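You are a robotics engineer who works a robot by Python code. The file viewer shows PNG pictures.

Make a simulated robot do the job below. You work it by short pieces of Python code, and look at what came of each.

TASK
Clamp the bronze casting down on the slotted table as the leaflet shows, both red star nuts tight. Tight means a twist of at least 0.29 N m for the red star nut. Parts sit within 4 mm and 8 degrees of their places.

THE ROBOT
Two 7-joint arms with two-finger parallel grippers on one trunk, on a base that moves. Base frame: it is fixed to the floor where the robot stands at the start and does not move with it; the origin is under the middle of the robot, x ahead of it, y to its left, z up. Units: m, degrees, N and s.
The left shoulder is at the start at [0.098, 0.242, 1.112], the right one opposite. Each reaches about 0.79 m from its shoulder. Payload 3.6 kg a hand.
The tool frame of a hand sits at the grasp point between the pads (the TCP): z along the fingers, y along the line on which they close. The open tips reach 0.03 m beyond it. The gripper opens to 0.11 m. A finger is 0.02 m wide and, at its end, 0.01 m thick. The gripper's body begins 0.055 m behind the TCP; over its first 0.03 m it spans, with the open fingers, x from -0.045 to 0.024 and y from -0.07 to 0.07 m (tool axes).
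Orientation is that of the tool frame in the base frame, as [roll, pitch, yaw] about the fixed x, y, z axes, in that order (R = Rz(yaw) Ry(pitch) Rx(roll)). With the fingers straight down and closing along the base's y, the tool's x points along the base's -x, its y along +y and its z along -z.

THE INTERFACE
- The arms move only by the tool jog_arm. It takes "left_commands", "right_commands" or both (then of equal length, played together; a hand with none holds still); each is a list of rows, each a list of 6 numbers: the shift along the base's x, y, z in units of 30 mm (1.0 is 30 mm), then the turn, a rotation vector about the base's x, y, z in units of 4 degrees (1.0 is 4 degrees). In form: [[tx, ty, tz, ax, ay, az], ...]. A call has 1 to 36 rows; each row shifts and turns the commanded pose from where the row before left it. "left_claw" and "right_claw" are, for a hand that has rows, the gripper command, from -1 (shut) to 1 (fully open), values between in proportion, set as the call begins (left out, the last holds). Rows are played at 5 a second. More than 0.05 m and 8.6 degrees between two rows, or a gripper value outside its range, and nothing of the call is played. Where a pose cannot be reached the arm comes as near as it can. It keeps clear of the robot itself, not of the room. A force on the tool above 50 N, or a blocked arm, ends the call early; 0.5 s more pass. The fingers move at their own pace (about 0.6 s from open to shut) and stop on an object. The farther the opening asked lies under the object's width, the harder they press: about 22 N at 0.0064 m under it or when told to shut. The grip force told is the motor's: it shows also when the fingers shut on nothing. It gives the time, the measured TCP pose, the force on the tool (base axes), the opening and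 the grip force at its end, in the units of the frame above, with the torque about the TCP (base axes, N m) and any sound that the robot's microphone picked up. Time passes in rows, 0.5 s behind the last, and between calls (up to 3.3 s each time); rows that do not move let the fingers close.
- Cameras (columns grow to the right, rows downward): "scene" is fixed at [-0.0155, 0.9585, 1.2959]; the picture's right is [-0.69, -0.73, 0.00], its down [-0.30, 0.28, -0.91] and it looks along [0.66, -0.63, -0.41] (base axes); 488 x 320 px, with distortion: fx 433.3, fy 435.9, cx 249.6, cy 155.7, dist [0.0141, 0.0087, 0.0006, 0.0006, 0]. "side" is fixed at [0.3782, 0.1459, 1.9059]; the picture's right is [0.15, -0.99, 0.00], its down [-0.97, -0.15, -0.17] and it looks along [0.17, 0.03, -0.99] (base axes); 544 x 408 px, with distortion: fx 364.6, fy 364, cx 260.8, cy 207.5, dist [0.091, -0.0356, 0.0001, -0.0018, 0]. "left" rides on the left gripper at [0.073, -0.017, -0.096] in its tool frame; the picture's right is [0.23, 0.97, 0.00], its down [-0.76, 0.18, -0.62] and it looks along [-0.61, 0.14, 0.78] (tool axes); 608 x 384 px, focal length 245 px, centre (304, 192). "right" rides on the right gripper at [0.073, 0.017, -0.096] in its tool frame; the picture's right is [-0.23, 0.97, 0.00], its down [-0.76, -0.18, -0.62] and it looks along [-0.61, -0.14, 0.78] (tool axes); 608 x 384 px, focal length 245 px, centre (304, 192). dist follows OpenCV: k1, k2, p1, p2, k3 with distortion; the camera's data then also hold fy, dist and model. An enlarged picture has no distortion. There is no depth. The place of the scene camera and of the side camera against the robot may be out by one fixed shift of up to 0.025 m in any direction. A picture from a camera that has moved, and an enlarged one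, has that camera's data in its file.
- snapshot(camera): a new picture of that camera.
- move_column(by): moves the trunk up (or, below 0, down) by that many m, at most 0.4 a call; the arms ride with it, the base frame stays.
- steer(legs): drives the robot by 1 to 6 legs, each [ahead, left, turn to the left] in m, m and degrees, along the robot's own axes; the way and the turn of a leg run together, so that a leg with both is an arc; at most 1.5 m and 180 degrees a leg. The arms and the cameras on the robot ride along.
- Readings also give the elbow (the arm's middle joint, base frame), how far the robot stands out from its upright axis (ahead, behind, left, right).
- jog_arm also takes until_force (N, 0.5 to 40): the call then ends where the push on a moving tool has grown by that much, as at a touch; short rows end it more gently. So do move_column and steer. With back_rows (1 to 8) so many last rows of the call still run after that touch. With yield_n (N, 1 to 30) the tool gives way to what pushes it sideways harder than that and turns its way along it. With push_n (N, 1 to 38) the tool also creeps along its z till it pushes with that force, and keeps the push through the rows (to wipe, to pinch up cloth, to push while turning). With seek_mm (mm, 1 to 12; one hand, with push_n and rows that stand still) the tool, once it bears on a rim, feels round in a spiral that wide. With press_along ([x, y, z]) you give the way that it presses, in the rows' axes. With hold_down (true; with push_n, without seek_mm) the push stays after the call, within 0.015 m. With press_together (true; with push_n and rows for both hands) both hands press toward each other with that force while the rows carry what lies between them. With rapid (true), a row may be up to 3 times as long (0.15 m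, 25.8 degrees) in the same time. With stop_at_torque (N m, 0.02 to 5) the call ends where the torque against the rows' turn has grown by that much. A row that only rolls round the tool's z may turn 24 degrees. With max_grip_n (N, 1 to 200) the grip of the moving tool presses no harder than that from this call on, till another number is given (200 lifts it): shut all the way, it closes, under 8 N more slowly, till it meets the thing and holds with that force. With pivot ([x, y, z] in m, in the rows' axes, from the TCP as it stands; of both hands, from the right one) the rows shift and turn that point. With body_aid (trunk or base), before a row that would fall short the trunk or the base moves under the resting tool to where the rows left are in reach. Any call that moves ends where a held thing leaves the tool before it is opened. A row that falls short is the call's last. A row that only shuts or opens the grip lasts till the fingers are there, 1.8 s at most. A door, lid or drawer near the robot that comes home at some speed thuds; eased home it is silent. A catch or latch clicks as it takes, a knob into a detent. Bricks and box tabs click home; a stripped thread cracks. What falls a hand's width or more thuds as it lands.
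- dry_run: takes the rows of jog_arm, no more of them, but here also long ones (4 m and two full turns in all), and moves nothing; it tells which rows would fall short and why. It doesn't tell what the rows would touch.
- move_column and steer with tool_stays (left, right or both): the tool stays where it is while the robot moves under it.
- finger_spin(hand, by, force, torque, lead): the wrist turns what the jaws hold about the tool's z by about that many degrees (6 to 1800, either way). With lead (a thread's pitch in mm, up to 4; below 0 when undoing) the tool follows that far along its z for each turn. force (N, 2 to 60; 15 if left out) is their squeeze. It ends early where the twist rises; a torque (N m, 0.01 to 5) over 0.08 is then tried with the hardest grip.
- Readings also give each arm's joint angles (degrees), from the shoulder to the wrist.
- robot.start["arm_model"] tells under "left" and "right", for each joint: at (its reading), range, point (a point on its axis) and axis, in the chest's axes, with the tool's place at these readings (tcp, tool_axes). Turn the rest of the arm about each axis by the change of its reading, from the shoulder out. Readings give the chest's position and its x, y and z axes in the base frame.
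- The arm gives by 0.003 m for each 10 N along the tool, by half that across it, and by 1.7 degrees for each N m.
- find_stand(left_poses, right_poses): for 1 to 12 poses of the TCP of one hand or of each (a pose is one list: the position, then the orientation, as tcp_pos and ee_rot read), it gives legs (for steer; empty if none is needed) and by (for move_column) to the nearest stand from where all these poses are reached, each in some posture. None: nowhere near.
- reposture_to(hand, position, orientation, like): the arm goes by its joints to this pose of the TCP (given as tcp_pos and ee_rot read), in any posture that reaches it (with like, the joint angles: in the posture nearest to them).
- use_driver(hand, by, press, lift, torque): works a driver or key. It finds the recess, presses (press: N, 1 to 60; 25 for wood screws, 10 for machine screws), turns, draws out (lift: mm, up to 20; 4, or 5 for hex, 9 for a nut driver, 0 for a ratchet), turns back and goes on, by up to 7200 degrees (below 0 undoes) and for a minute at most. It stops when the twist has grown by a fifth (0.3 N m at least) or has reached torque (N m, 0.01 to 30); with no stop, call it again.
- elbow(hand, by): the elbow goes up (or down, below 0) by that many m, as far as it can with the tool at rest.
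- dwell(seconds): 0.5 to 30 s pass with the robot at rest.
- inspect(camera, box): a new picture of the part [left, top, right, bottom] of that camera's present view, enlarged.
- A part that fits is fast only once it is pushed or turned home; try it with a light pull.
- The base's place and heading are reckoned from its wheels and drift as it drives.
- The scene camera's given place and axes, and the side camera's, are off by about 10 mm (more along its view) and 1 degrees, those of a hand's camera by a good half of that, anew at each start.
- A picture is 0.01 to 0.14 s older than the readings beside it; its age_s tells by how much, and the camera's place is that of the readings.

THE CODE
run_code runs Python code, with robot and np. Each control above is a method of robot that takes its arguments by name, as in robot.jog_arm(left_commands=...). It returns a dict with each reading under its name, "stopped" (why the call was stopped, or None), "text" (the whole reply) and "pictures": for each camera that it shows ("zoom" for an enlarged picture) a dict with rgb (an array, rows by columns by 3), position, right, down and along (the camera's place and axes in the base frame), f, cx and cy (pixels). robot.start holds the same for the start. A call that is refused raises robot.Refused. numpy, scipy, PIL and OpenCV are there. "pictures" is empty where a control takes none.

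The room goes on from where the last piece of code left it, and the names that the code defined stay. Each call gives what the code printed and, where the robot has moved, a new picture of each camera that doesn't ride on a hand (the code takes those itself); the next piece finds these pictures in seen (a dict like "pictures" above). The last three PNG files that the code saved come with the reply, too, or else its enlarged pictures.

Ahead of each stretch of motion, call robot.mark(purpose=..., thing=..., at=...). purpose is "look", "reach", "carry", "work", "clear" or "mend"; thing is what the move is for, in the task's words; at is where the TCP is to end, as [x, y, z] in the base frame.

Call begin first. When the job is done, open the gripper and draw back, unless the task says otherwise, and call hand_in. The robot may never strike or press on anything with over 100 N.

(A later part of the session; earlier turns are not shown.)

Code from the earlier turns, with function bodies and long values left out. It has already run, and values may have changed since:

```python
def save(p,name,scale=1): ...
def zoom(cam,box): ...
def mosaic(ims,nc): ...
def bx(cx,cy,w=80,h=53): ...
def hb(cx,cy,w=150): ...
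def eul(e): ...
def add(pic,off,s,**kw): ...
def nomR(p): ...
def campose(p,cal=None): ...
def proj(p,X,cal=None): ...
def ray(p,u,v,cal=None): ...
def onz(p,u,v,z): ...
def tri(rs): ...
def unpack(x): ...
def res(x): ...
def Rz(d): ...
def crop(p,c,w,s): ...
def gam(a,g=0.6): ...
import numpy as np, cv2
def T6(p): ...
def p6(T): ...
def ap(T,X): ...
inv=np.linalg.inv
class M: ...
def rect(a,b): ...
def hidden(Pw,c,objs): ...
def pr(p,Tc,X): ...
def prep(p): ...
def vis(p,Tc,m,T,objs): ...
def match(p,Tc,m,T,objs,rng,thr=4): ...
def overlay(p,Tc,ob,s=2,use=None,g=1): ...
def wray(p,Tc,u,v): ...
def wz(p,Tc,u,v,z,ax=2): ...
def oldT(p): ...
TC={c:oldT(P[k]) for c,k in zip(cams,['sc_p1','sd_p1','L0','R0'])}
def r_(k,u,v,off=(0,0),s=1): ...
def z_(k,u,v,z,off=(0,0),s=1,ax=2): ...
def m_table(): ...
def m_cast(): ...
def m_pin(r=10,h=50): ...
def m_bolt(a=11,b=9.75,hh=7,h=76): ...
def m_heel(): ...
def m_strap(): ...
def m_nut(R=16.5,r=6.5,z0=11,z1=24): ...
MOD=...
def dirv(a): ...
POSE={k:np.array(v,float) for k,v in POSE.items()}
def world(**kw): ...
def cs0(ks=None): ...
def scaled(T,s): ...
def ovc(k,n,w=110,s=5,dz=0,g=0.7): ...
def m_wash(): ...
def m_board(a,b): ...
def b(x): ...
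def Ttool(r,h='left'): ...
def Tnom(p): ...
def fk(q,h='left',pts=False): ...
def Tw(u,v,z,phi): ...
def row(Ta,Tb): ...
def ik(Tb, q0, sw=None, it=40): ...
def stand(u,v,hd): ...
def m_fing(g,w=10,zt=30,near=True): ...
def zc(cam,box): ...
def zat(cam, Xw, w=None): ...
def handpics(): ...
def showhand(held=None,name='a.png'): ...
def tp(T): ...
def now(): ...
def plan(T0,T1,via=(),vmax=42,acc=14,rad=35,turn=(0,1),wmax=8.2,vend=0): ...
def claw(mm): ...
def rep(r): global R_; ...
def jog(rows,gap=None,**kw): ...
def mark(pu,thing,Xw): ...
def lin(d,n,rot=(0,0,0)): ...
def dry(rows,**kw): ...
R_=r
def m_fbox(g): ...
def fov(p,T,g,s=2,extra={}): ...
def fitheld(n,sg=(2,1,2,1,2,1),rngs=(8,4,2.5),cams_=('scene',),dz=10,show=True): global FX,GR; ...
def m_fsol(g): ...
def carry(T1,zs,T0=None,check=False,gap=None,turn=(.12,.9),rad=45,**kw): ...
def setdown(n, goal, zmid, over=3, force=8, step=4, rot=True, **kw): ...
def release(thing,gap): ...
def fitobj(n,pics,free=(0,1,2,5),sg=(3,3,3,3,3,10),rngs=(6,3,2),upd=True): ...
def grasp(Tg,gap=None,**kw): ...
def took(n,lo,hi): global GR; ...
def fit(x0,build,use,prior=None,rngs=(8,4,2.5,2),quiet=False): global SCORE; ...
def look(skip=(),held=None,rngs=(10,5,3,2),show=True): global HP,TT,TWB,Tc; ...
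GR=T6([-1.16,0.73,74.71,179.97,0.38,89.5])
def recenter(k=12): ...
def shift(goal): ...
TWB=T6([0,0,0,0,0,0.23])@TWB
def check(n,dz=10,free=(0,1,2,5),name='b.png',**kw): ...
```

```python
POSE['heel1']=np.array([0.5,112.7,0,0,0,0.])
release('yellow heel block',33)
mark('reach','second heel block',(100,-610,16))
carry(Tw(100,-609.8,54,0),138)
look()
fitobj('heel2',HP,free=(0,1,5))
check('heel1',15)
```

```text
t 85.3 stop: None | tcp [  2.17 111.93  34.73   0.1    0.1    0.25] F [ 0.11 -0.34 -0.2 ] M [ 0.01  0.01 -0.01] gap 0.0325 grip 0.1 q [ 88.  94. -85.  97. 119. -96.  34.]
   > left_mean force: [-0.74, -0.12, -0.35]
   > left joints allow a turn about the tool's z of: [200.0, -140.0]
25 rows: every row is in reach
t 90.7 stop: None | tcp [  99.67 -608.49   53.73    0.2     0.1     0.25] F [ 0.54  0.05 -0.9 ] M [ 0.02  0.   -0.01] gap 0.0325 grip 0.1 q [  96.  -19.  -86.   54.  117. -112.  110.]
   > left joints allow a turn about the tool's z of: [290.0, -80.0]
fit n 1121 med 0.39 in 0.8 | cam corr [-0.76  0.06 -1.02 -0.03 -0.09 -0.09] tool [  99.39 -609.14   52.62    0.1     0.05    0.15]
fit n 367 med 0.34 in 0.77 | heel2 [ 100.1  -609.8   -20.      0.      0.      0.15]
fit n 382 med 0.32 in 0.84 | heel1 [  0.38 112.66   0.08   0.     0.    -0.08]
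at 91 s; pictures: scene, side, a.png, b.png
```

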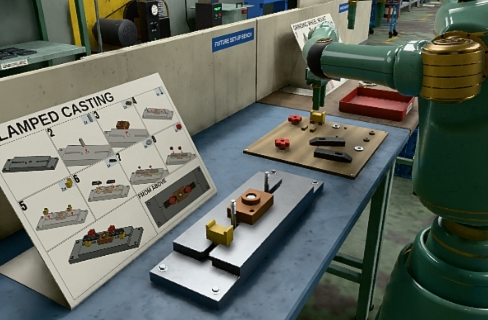

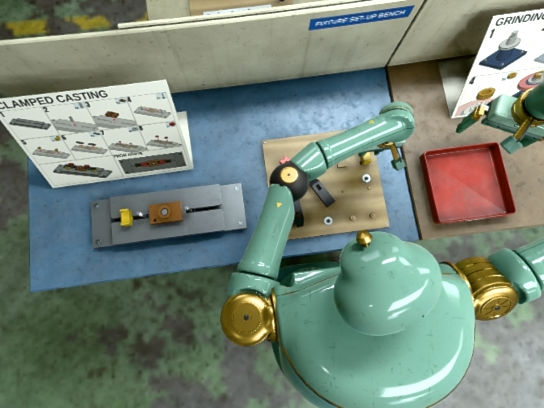

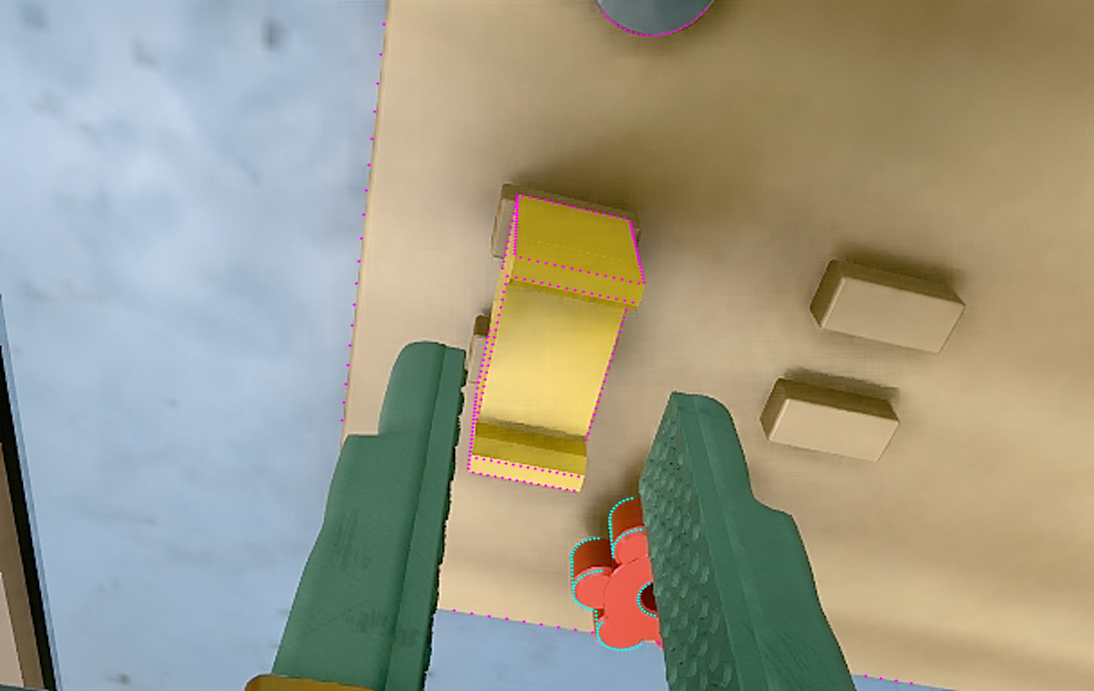

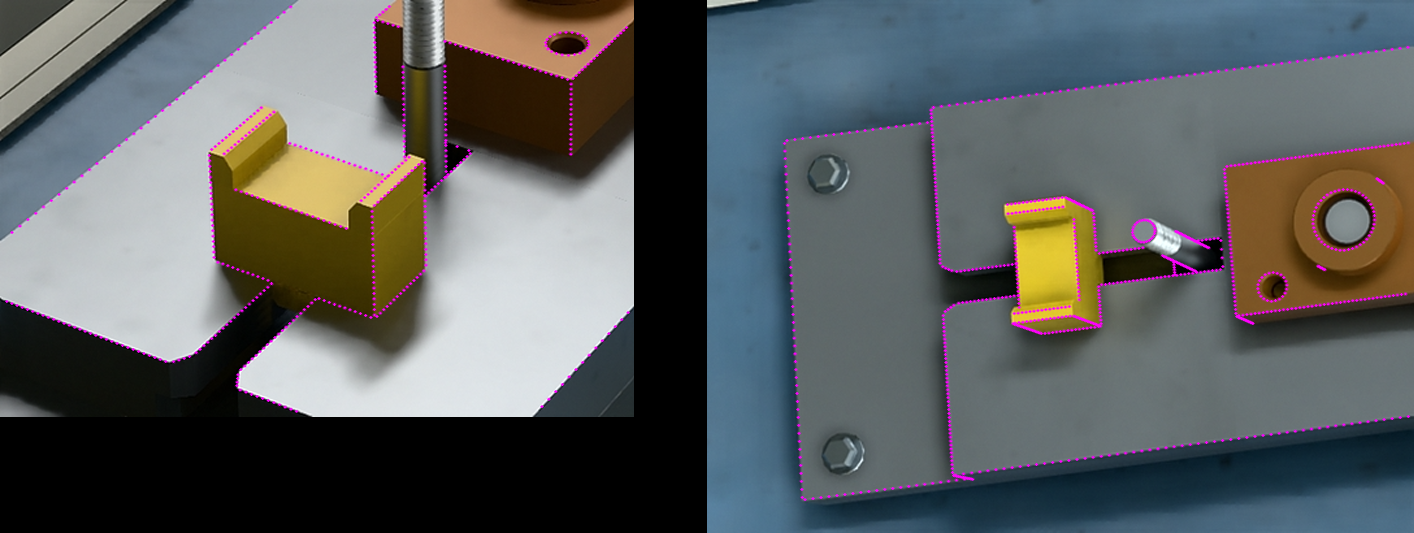

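```python
grasp(Tw(100,-609.8,16,0))
took('heel2',19,23.5)
mark('carry','second heel block',(0,-112,36))
carry(T6([0,-112.5,14,0,0,0])@inv(GR),95)
look(held='heel2',show=False);fitheld('heel2')
```

```text
t 92.0 stop: None | tcp [ 100.38 -610.89   16.03   -0.2     0.     -0.15] F [ 0.15  0.16 -0.2 ] M [ 0.02 -0.01  0.01] gap 0.0325 grip 0.1 q [  91.  -20.  -87.   53.  112. -107.  106.]
   > left joints allow a turn about the tool's z of: [280.0, -70.0]
t 92.6 stop: None | tcp [ 100.15 -611.34   16.13   -0.2     0.     -0.15] F [-0.1   0.76  0.  ] M [ 0.04  0.03 -0.01] gap 0.0215 grip 22.4 q [  91.  -20.  -87.   52.  112. -107.  106.]
   > left_mean force: [0.11, -0.17, -0.06]
   > left joints allow a turn about the tool's z of: [280.0, -70.0]
fit n 355 med 0.32 in 0.72 | cam corr [-0.29  0.74  0.5  -0.   -0.01 -0.06] tool [ 100.77 -610.88   16.66   -0.33    0.01   -0.25]
fit n 198 med 0.29 in 0.67 | heel2 [ 100.31 -610.64  -20.      0.      0.      0.23]
GR [   0.45    0.45   36.66 -179.67    0.01  179.52]
18 rows: every row is in reach
t 96.6 stop: None | tcp [  -0.82 -111.3    51.83   -0.2     0.     -0.15] F [-0.41 -0.71 -2.3 ] M [-0.01  0.01  0.02] gap 0.0215 grip 22.3 q [  86.   79.  -79.  129.  118. -106.   83.]
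   > left joints allow a turn about the tool's z of: [260.0, -90.0]
fit n 1152 med 0.33 in 0.95 | cam corr [ 0.59  0.05 -0.08 -0.05  0.03  0.07] tool [   0.26 -111.93   51.72   -0.24    0.05   -0.31]
fit n 216 med 0.32 in 0.82 | heel2 moved in hand [ 0.08 -0.02 -0.35  0.29  0.19  0.25] now at [  -0.34 -111.72   15.41   -0.2     0.22   -0.08]
at 97 s; pictures: scene, side, a.png
```

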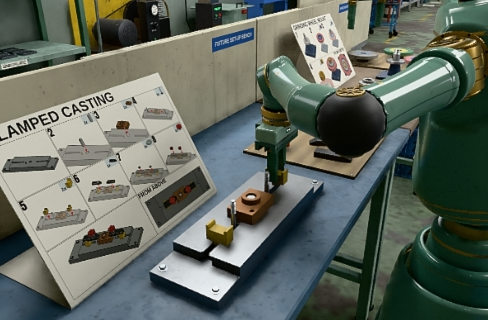

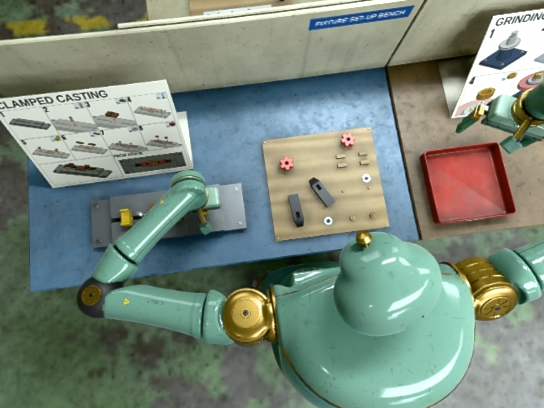

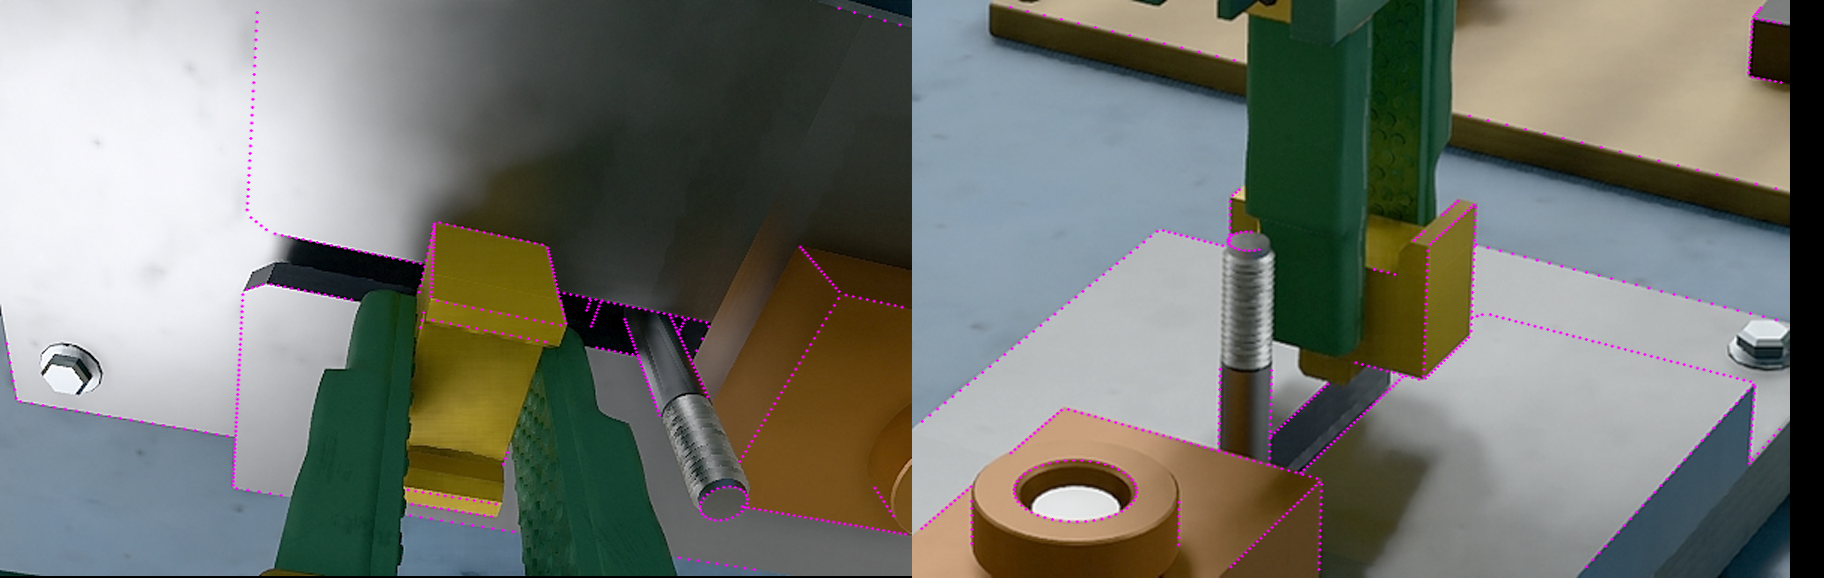

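```python
setdown('heel2',[0,-112,0,0,0,0],8,over=3,force=6,rot=False)
look(held='heel2',show=False);fitheld('heel2')
```

```text
corr [ 0.34 -0.28 -7.41] [0. 0. 0.]
t 98.4 stop: stopped in row 5 (left hand): the force on the tool changed by as much as was asked; the commanded pose now lies on the row's line, as far along as the tool got | tcp [   0.43 -111.68   35.83   -0.2     0.     -0.05] F [ 0.1  -0.03 -0.9 ] M [ 0.04 -0.03 -0.03] gap 0.0215 grip 22.3 q [  84.   79.  -79.  128.  115. -104.   82.]
   > left joints allow a turn about the tool's z of: [250.0, -90.0]
   > stopped in row 5 (left hand): the force on the tool changed by as much as was asked; the commanded pose now lies on the row's line, as far along as the tool got
fit n 909 med 0.36 in 0.94 | cam corr [ 0.09  0.14 -0.   -0.1  -0.09  0.02] tool [   0.51 -112.13   36.32   -0.25    0.02   -0.28]
fit n 161 med 0.28 in 0.8 | heel2 moved in hand [-0.06  0.04  0.23 -0.19 -0.3   0.02] now at [   0.06 -111.84   -0.22   -0.01   -0.1    -0.07]
at 98 s; pictures: scene, side, a.png
```

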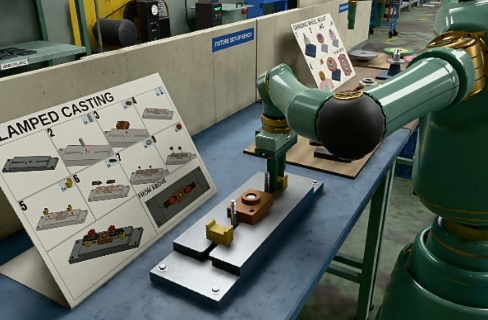

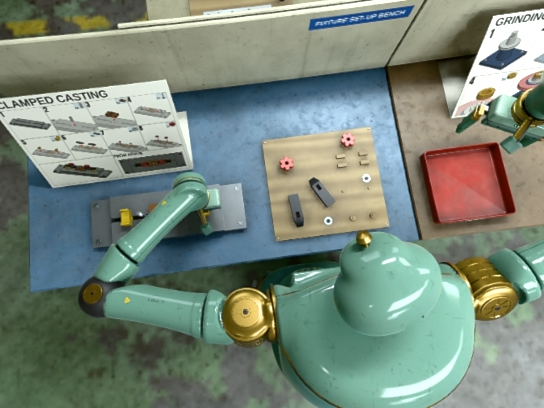

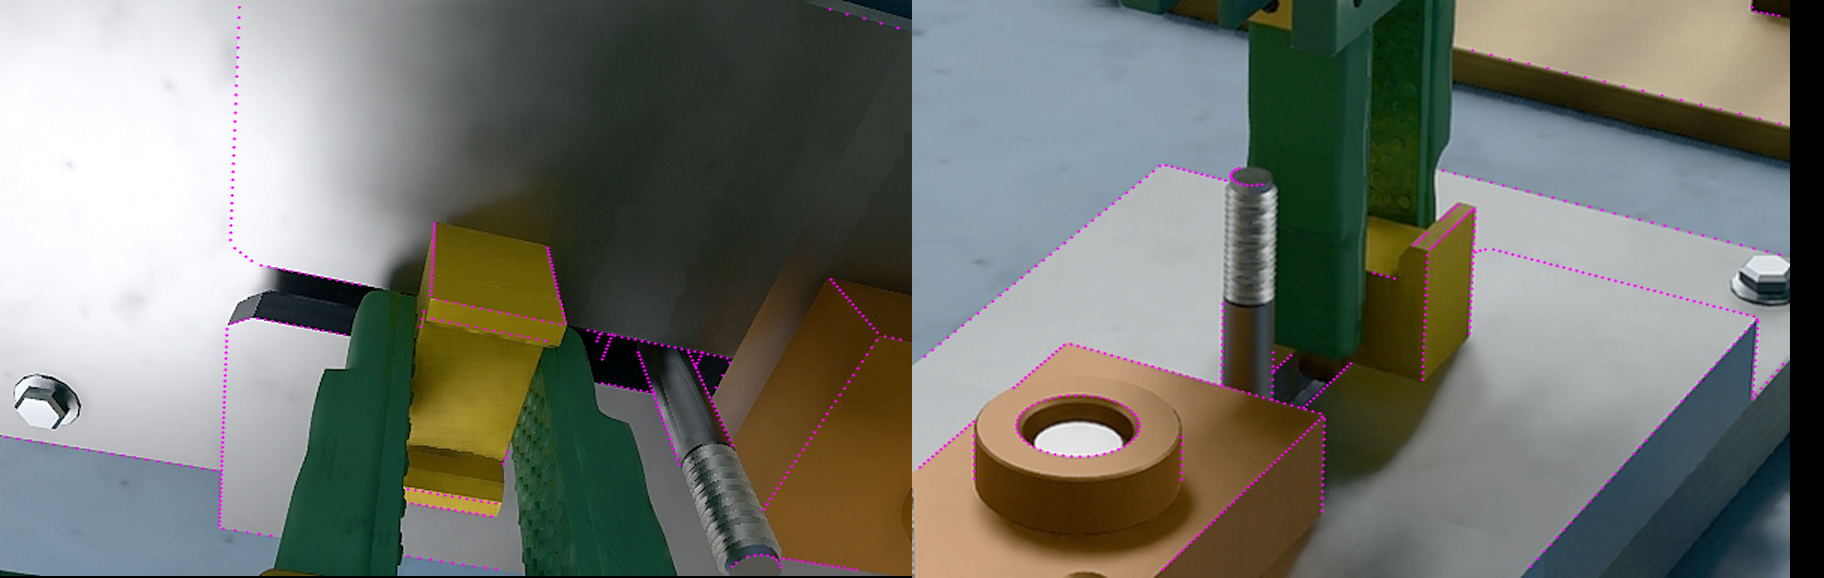

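```python
POSE['heel2']=np.array([0.06,-111.85,0,0,0,0.])
release('second heel block',37)
g=ap(T6(POSE['strap2']),[-18,0,0])
mark('reach','black strap',(*g[:2],3))
carry(Tw(*g[:2],32,28.14),105)
look()
fitobj('strap2',HP,free=(0,1,5))
check('heel2',15)
```

```text
t 98.9 stop: None | tcp [   0.56 -112.37   36.32   -0.2     0.     -0.05] F [0.18 0.26 0.2 ] M [ 0.01 -0.   -0.01] gap 0.0366 grip 0.1 q [  84.   79.  -79.  128.  115. -104.   82.]
   > left_mean force: [0.06, 0.0, -0.43]
   > left joints allow a turn about the tool's z of: [250.0, -90.0]
15 rows: every row is in reach
t 102.3 stop: None | tcp [   8.46 -464.29   32.12    0.26    0.36   28.05] F [ 0.07 -0.12  0.1 ] M [0.01 0.02 0.03] gap 0.0366 grip 0.0 q [  96.   12.  -94.  108.  116. -106.  159.]
   > left joints allow a turn about the tool's z of: [360.0, -70.0]
fit n 1212 med 0.14 in 0.81 | cam corr [-0.73  0.31 -0.48 -0.12  0.03 -0.01] tool [   8.14 -465.23   32.      0.13    0.33   27.85]
fit n 536 med 0.11 in 0.8 | strap2 [  24.37 -456.18  -30.      0.      0.     28.11]
fit n 195 med 0.19 in 0.87 | heel2 [  -0.22 -112.18   -0.08    0.      0.      0.14]
at 102 s; pictures: scene, side, a.png, b.png
```

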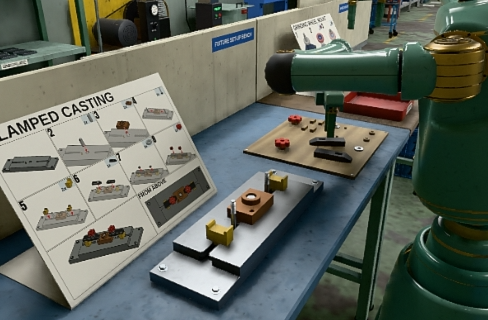

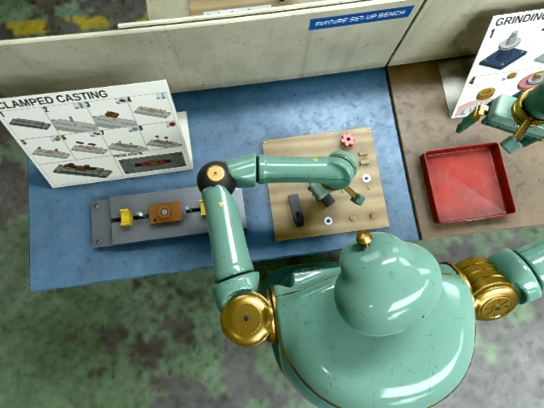

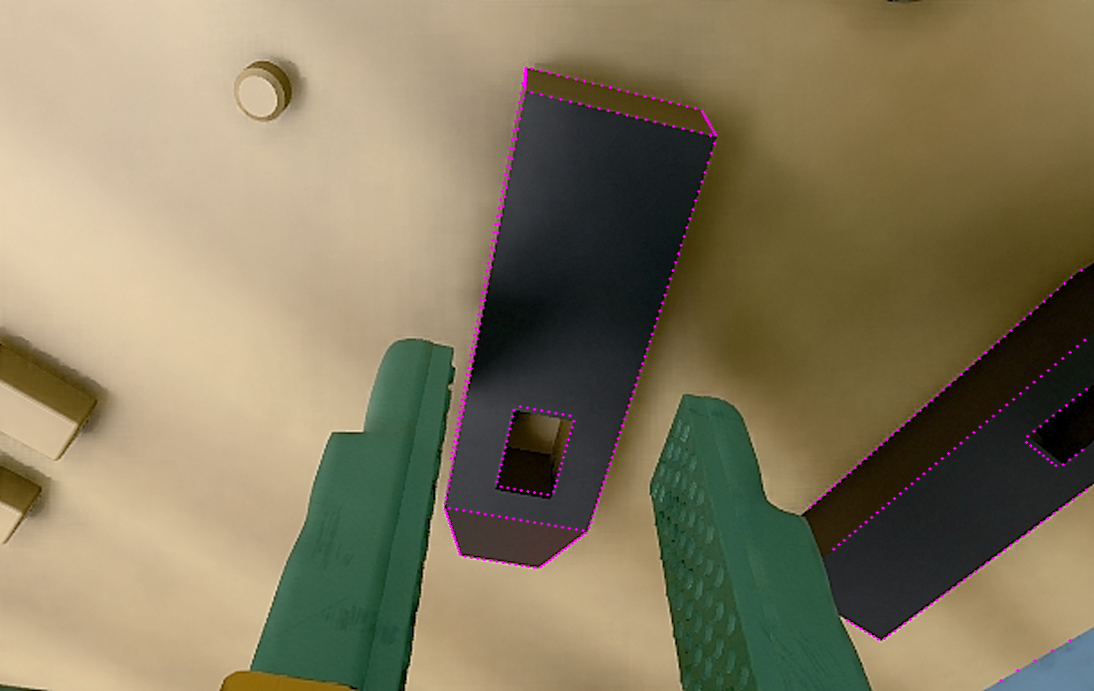

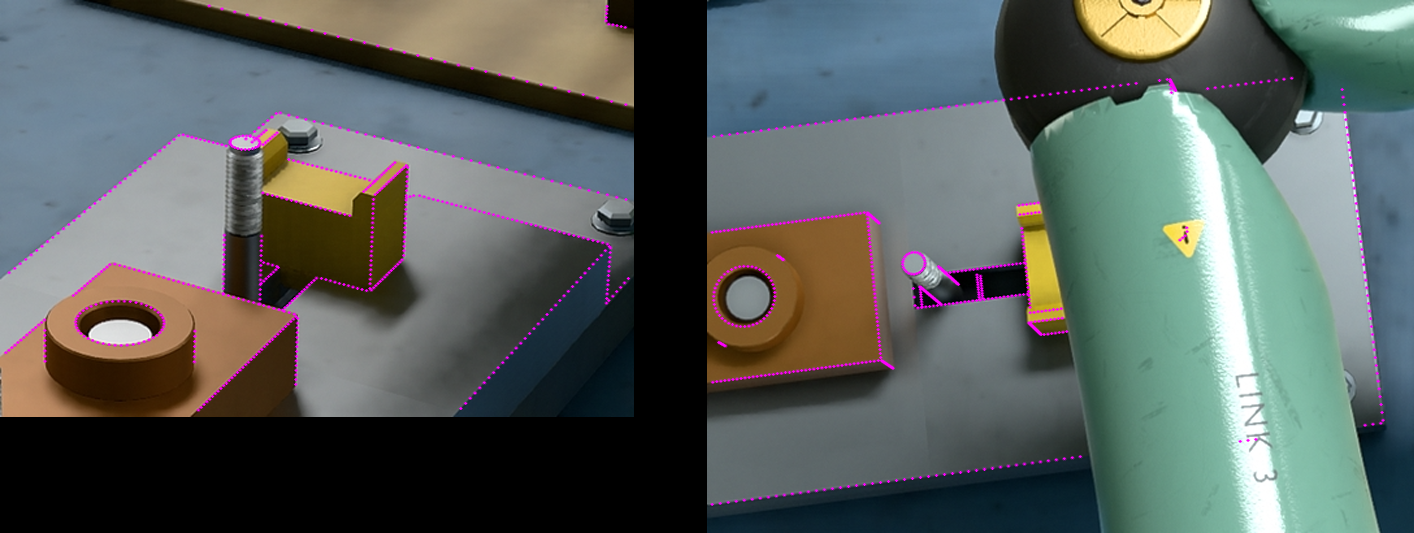

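```python
def m_strap():
    m=M(); m.box(-64,16,-15,15,0,16)
    m.hull([(16,y,z) for y in(-15,15) for z in(0,16)]+[(36,y,z) for y in(-9,9) for z in(0,7)])
    m.poly([(-64,-15,16),(16,-15,16),(16,15,16),(-64,15,16)]); m.poly([(16,-15,16),(36,-9,7),(36,9,7),(16,15,16)],False)
    m.poly([(-64,-15,0),(16,-15,0),(36,-9,0),(36,9,0),(16,15,0),(-64,15,0)])
    for y in(-1,1): m.line((-64,15*y,0),(-64,15*y,16)); m.line((36,9*y,0),(36,9*y,7))
    m.poly([(x,y,16) for x,y in rect(9.5,5.6)]); return m
MOD['strap1']=m_strap();MOD['strap2']=m_strap()
print([ap(inv(T6(POSE['strap2'])),wz(HP[2],Tc,u/1.8,v/1.8,-14)) for u,v in [(513,411),(573,420),(551,499),(497,490)]])
grasp(Tw(*g[:2],3.3,28.1),gap=42)
took('strap2',27,31.5)
mark('carry','black strap',(0,84,55))
carry(T6([0.7,66,64,0,0,-90])@inv(GR),125,turn=(.1,.85))
look(held='strap2',show=False);fitheld('strap2',dz=-5)
```

```text
[array([-9.29, -5.9 , 16.  ]), array([-9.75,  5.54, 16.  ]), array([ 9.36,  5.64, 16.  ]), array([ 9.44, -5.41, 16.  ])]
t 103.6 stop: None | tcp [   8.61 -465.29    3.36    0.06   -0.31   28.55] F [-0.26  0.18 -0.7 ] M [0.01 0.02 0.  ] gap 0.0417 grip 0.0 q [  93.   12.  -96.  108.  111. -104.  158.]
   > left joints allow a turn about the tool's z of: [350.0, -20.0]
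t 104.2 stop: None | tcp [   8.71 -465.32    3.36    0.06   -0.31   28.55] F [1.09 1.25 2.1 ] M [-0.03 -0.    0.  ] gap 0.0295 grip 22.2 q [  93.   12.  -96.  108.  111. -104.  158.]
   > left_mean force: [-0.37, 0.59, 1.29]
   > left joints allow a turn about the tool's z of: [350.0, -20.0]
fit n 544 med 0.19 in 0.89 | cam corr [-0.09  0.59 -0.06 -0.01 -0.02 -0.03] tool [   8.77 -465.31    3.01    0.01   -0.27   28.42]
fit n 322 med 0.13 in 0.99 | strap2 [  24.56 -456.55  -30.      0.      0.     28.2 ]
GR [ -17.91    0.25   33.08 -179.88   -0.24 -179.79]
23 rows: every row is in reach
t 109.8 stop: None | tcp [ -0.26  84.54  96.99  -0.3    0.1  -89.75] F [-0.27 -0.23 -3.  ] M [-0.03 -0.03 -0.01] gap 0.0296 grip 21.7 q [  66.   96.  -54.  104.  128. -108.  -46.]
   > left joints allow a turn about the tool's z of: [120.0, -220.0]
fit n 597 med 0.19 in 0.94 | cam corr [ 2.05 -0.49  0.4  -0.01 -0.07  0.01] tool [ -0.28  84.37  97.26  -0.37   0.15 -90.03]
fit n 400 med 0.18 in 0.96 | strap2 moved in hand [-0.14  0.07 -0.   -0.16  0.03 -0.2 ] now at [  0.04  66.11  64.28   0.13  -0.09 -90.04]
at 110 s; pictures: scene, side, a.png
```

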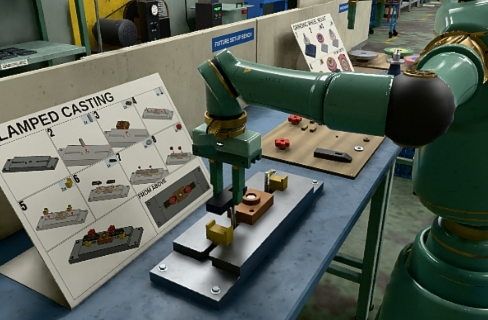

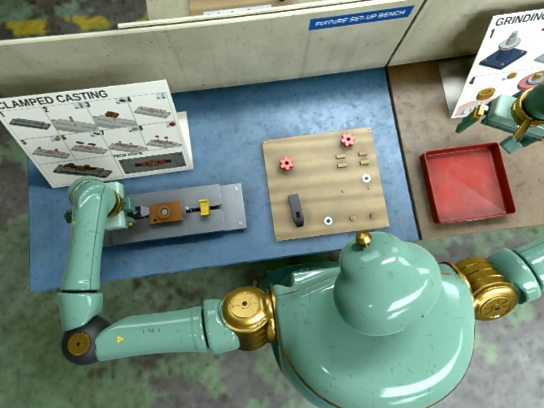

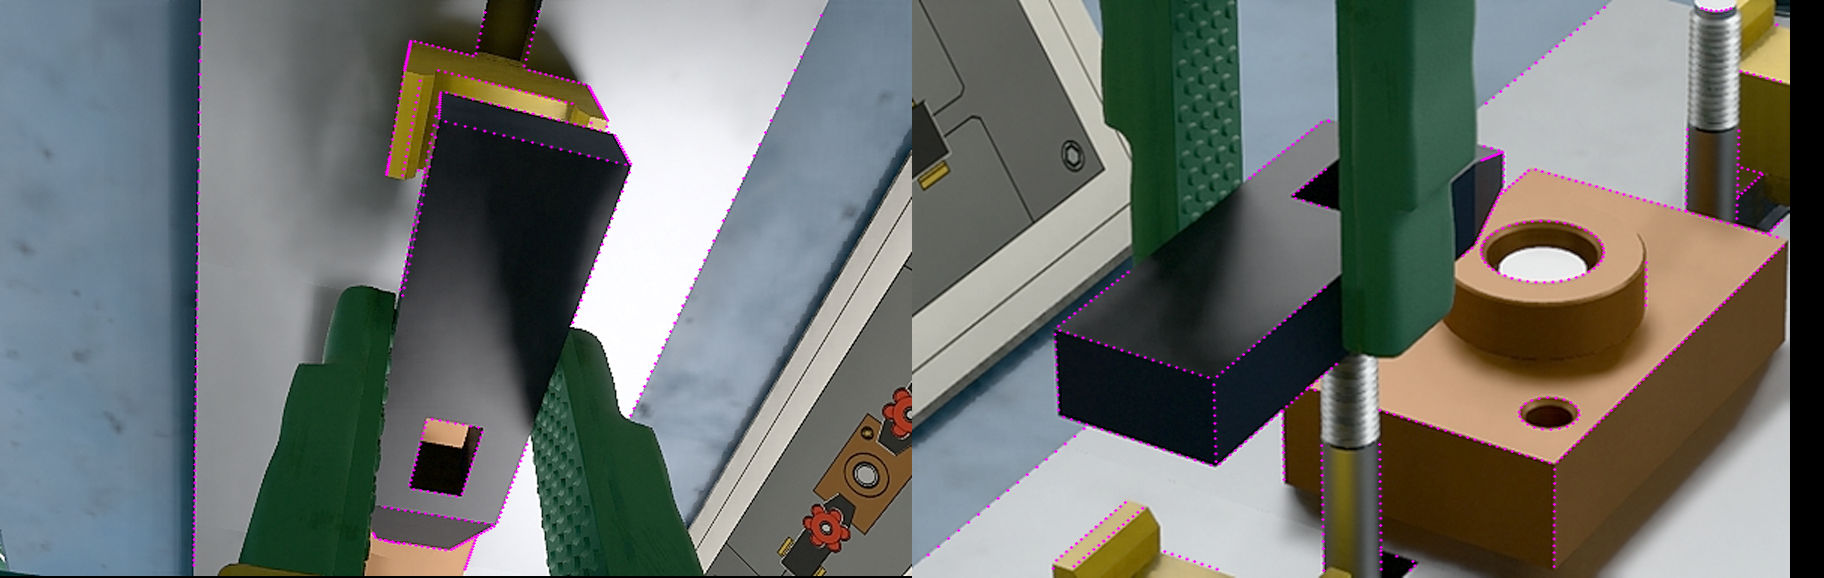

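```python
setdown('strap2',[0.6,66,22,0,0,-90],58,over=3,force=7,rot=False)
look(held='strap2',show=False);fitheld('strap2',dz=5)
```

```text
corr [ 0.56 -0.11 -6.28] [0. 0. 0.]
t 112.6 stop: None | tcp [ -1.09  83.11  55.09  -0.4   -0.   -89.95] F [ 1.44 -0.41  3.5 ] M [0.07 0.02 0.02] gap 0.0296 grip 22.0 q [ 63.  95. -58. 103. 122. -98. -51.]
   > left joints allow a turn about the tool's z of: [120.0, -220.0]
fit n 539 med 0.12 in 0.94 | cam corr [ 2.18 -0.45  0.38 -0.01 -0.03  0.  ] tool [  0.45  83.74  55.16  -0.26   0.11 -90.04]
fit n 338 med 0.15 in 0.98 | strap2 moved in hand [-0.02  0.02  0.11  0.14  0.02 -0.02] now at [  0.79  65.52  22.03   0.03   0.03 -90.03]
at 113 s; pictures: scene, side, a.png
```

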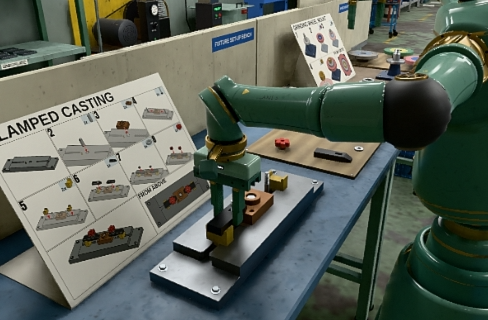

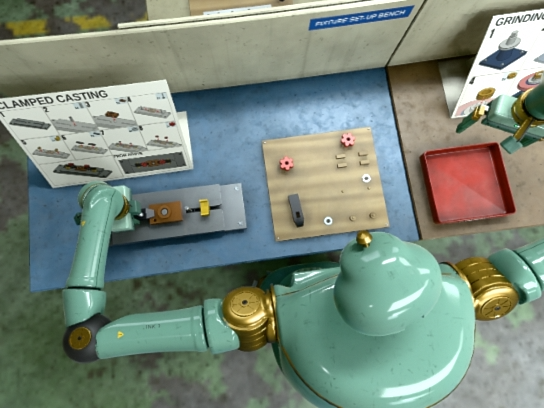

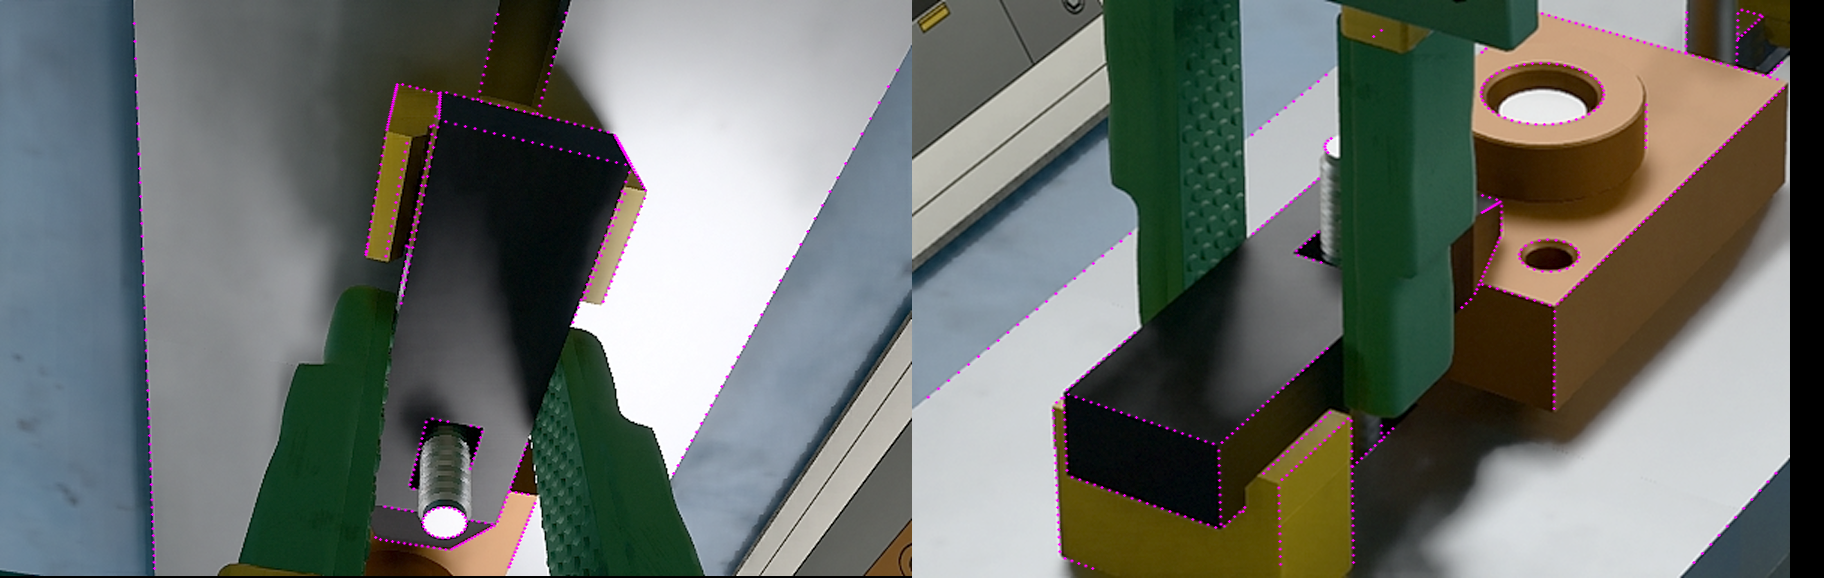

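```python
POSE['strap2']=np.array([0.79,65.5,22,0,0,-90.])
release('black strap',44)
g=ap(T6(POSE['strap1']),[-18,0,0])
mark('reach','second strap',(*g[:2],3))
carry(Tw(*g[:2],30,4.9),130,turn=(.15,.9))
look()
fitobj('strap1',HP,free=(0,1,5))
check('strap2',10)
```

```text
t 114.1 stop: None | tcp [ -0.63  82.85  55.29  -0.4    0.1  -89.85] F [-0.05  0.54 -0.6 ] M [-0.02 -0.02  0.01] gap 0.0442 grip 0.1 q [ 63.  95. -58. 103. 122. -98. -51.]
   > left_mean force: [0.29, -0.31, -0.65]
   > left joints allow a turn about the tool's z of: [120.0, -220.0]
20 rows: every row is in reach
t 118.5 stop: None | tcp [ -32.8  -380.55   26.59   -0.01    0.1     5.15] F [-0.29  0.08 -0.2 ] M [-0.02  0.02  0.01] gap 0.0442 grip 0.0 q [  86.   28.  -86.  128.  116. -118.  144.]
   > left joints allow a turn about the tool's z of: [340.0, -30.0]
fit n 773 med 0.2 in 0.82 | cam corr [ 0.22  0.24 -0.01 -0.01  0.03  0.06] tool [ -32.84 -381.09   26.34    0.06    0.15    4.99]
fit n 430 med 0.11 in 0.87 | strap1 [ -50.73 -381.78  -30.      0.      0.    184.92]
fit n 566 med 0.1 in 0.95 | strap2 [  0.84  65.74  22.12   0.     0.   -90.06]
at 119 s; pictures: scene, side, a.png, b.png
```

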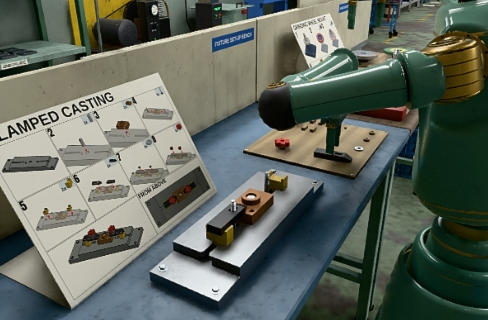

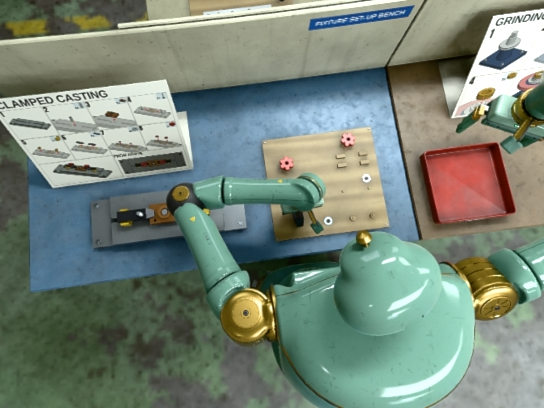

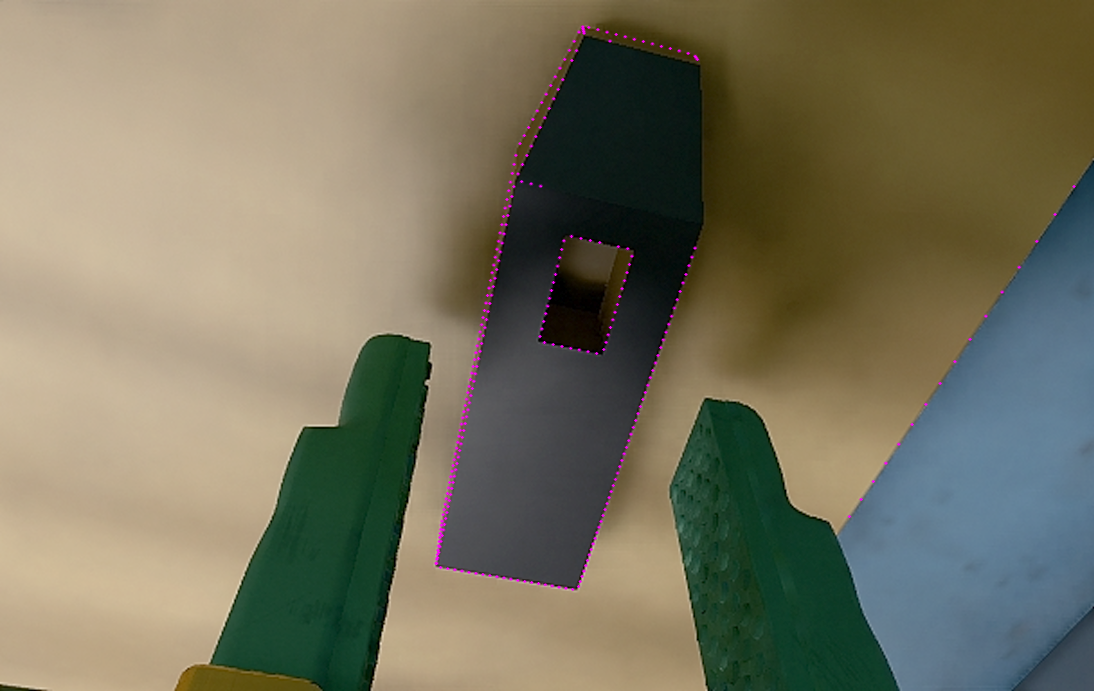

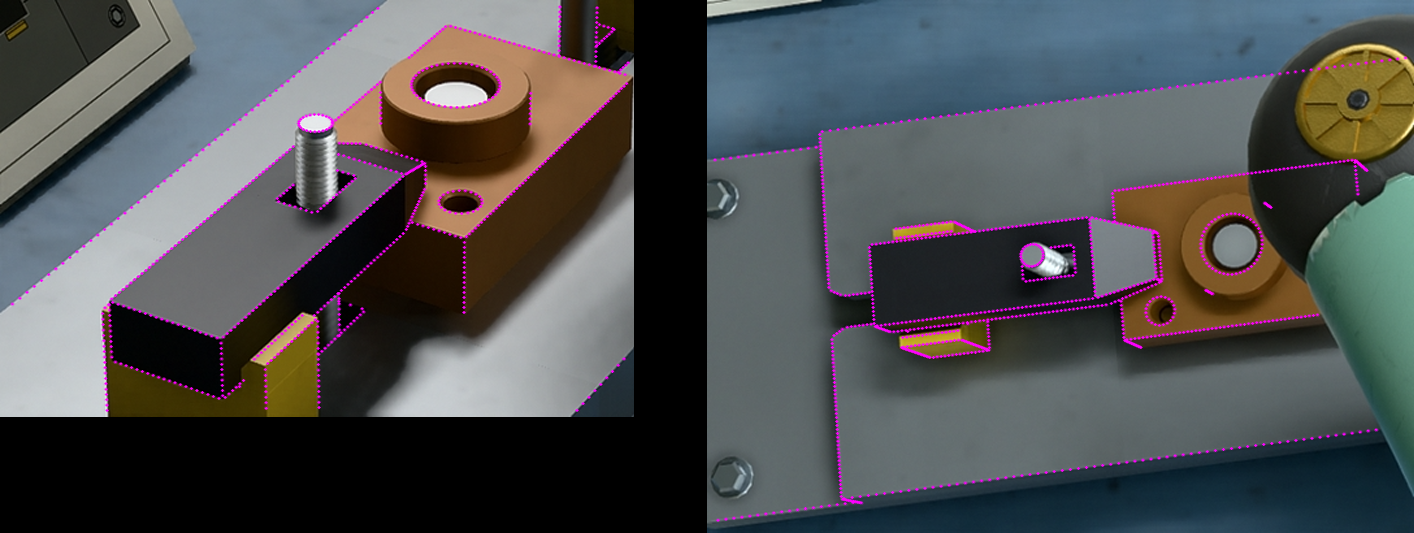

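```python
def elb(): return ap(TWB,np.array(R_['left_elbow'])*1000)
print('elbow',elb())
grasp(Tw(*g[:2],3.5,4.9))
print('elbow',elb())
took('strap1',27,31.5)
mark('carry','second strap',(0,-84,55))
carry(T6([-0.1,-66.2,64,0,0,90])@inv(GR),120,turn=(.15,.9))
print('elbow',elb())
look(held='strap1',show=False);fitheld('strap1',dz=-5)
```

```text
elbow [-14.6  -91.6  196.39]
t 120.2 stop: None | tcp [ -31.39 -378.53    3.29   -0.11    0.09    5.15] F [0.08 0.29 0.2 ] M [ 0.01 -0.   -0.03] gap 0.0442 grip 0.1 q [  83.   28.  -87.  127.  112. -117.  142.]
   > left joints allow a turn about the tool's z of: [330.0, -30.0]
t 121.0 stop: None | tcp [ -32.01 -378.14    4.99   -0.31    0.07    5.25] F [-0.38  0.11  2.1 ] M [0.05 0.05 0.  ] gap 0.0298 grip 21.9 q [  83.   28.  -87.  127.  111. -117.  142.]
   > left_mean force: [0.37, 0.12, 0.78]
   > left joints allow a turn about the tool's z of: [330.0, -30.0]
elbow [-22.55 -89.95 176.89]
fit n 177 med 0.34 in 0.81 | cam corr [-0.56  0.6  -0.13  0.01  0.03 -0.01] tool [ -32.32 -378.43    3.95   -0.24    0.03    5.06]
fit n 201 med 0.13 in 0.98 | strap1 [ -51.69 -379.88  -30.      0.      0.    185.12]
GR [ 19.4    0.4   33.97 179.77  -0.05  -0.06]
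18 rows: every row is in reach
t 124.9 stop: None | tcp [ -2.97 -85.4   98.66   0.1    0.1  -89.85] F [ 0.21 -0.37 -3.2 ] M [-0.02 -0.    0.02] gap 0.0298 grip 22.0 q [  57.   79.  -37.  128.  133. -126.   -1.]
   > left joints allow a turn about the tool's z of: [190.0, -180.0]
elbow [-226.68   91.48  233.86]
fit n 396 med 0.14 in 1.0 | cam corr [ 1.68 -0.12 -0.61 -0.05 -0.05 -0.03] tool [ -2.18 -84.82  98.28  -0.01   0.11 -90.05]
fit n 392 med 0.26 in 0.93 | strap1 moved in hand [-0.02 -0.06 -0.32  0.07  0.13 -0.02] now at [ -1.91 -65.42  64.67  -0.05  -0.06  90.03]
at 125 s; pictures: scene, side, a.png
```

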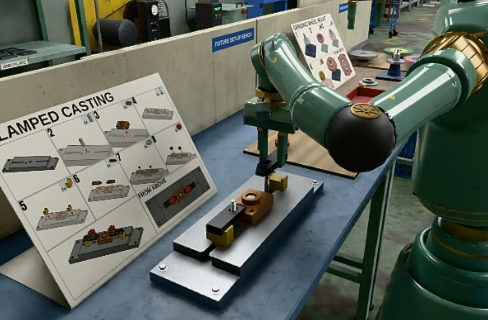

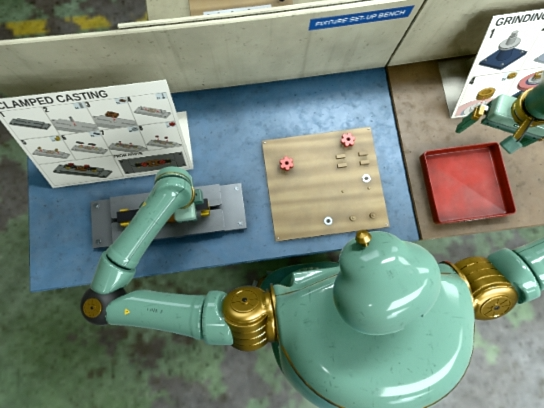

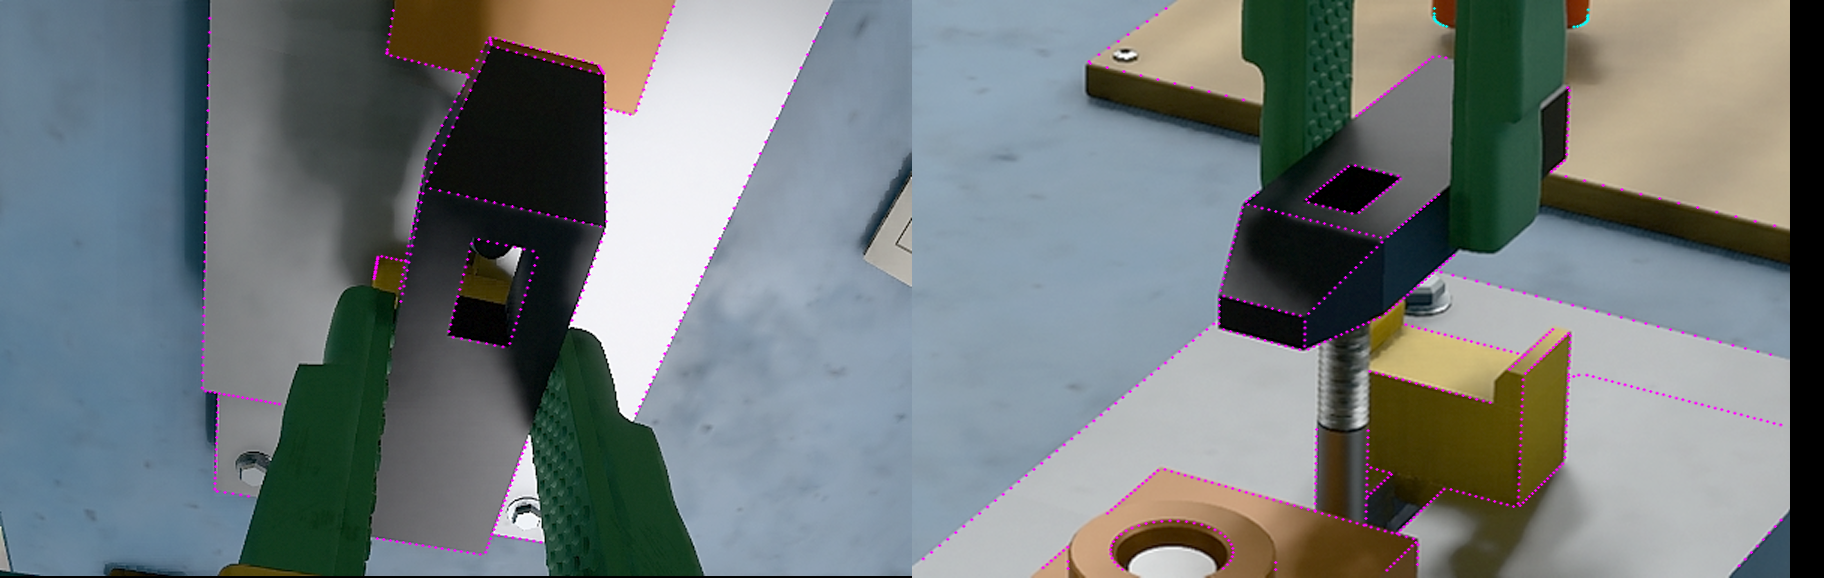

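```python
setdown('strap1',[-0.35,-66.1,22,0,0,90],59,over=2.5,force=7,rot=False)
look(held='strap1',show=False);fitheld('strap1',dz=5)
print('elbow',elb())
```

```text
corr [ 1.56 -0.68 -5.67] [0. 0. 0.]
t 128.2 stop: stopped in row 12 (left hand): the force on the tool changed by as much as was asked; the commanded pose now lies on the row's line, as far along as the tool got | tcp [  1.05 -85.89  55.96   0.1    0.1  -89.85] F [-1.47 -0.41 -0.6 ] M [-0.02 -0.02 -0.06] gap 0.0298 grip 21.3 q [  46.   77.  -34.  127.  122. -119.   -6.]
   > left joints allow a turn about the tool's z of: [190.0, -180.0]
   > stopped in row 12 (left hand): the force on the tool changed by as much as was asked; the commanded pose now lies on the row's line, as far along as the tool got
fit n 336 med 0.1 in 0.93 | cam corr [ 1.15 -0.41  0.36 -0.05  0.    0.05] tool [  0.78 -85.88  55.95  -0.02   0.12 -90.07]
fit n 254 med 0.09 in 0.97 | strap1 moved in hand [-0.11  0.03  0.28  0.06  0.02 -0.01] now at [  1.07 -66.6   22.07   0.01  -0.08  90.03]
elbow [-225.93   89.68  218.09]
at 128 s; pictures: scene, side, a.png
```

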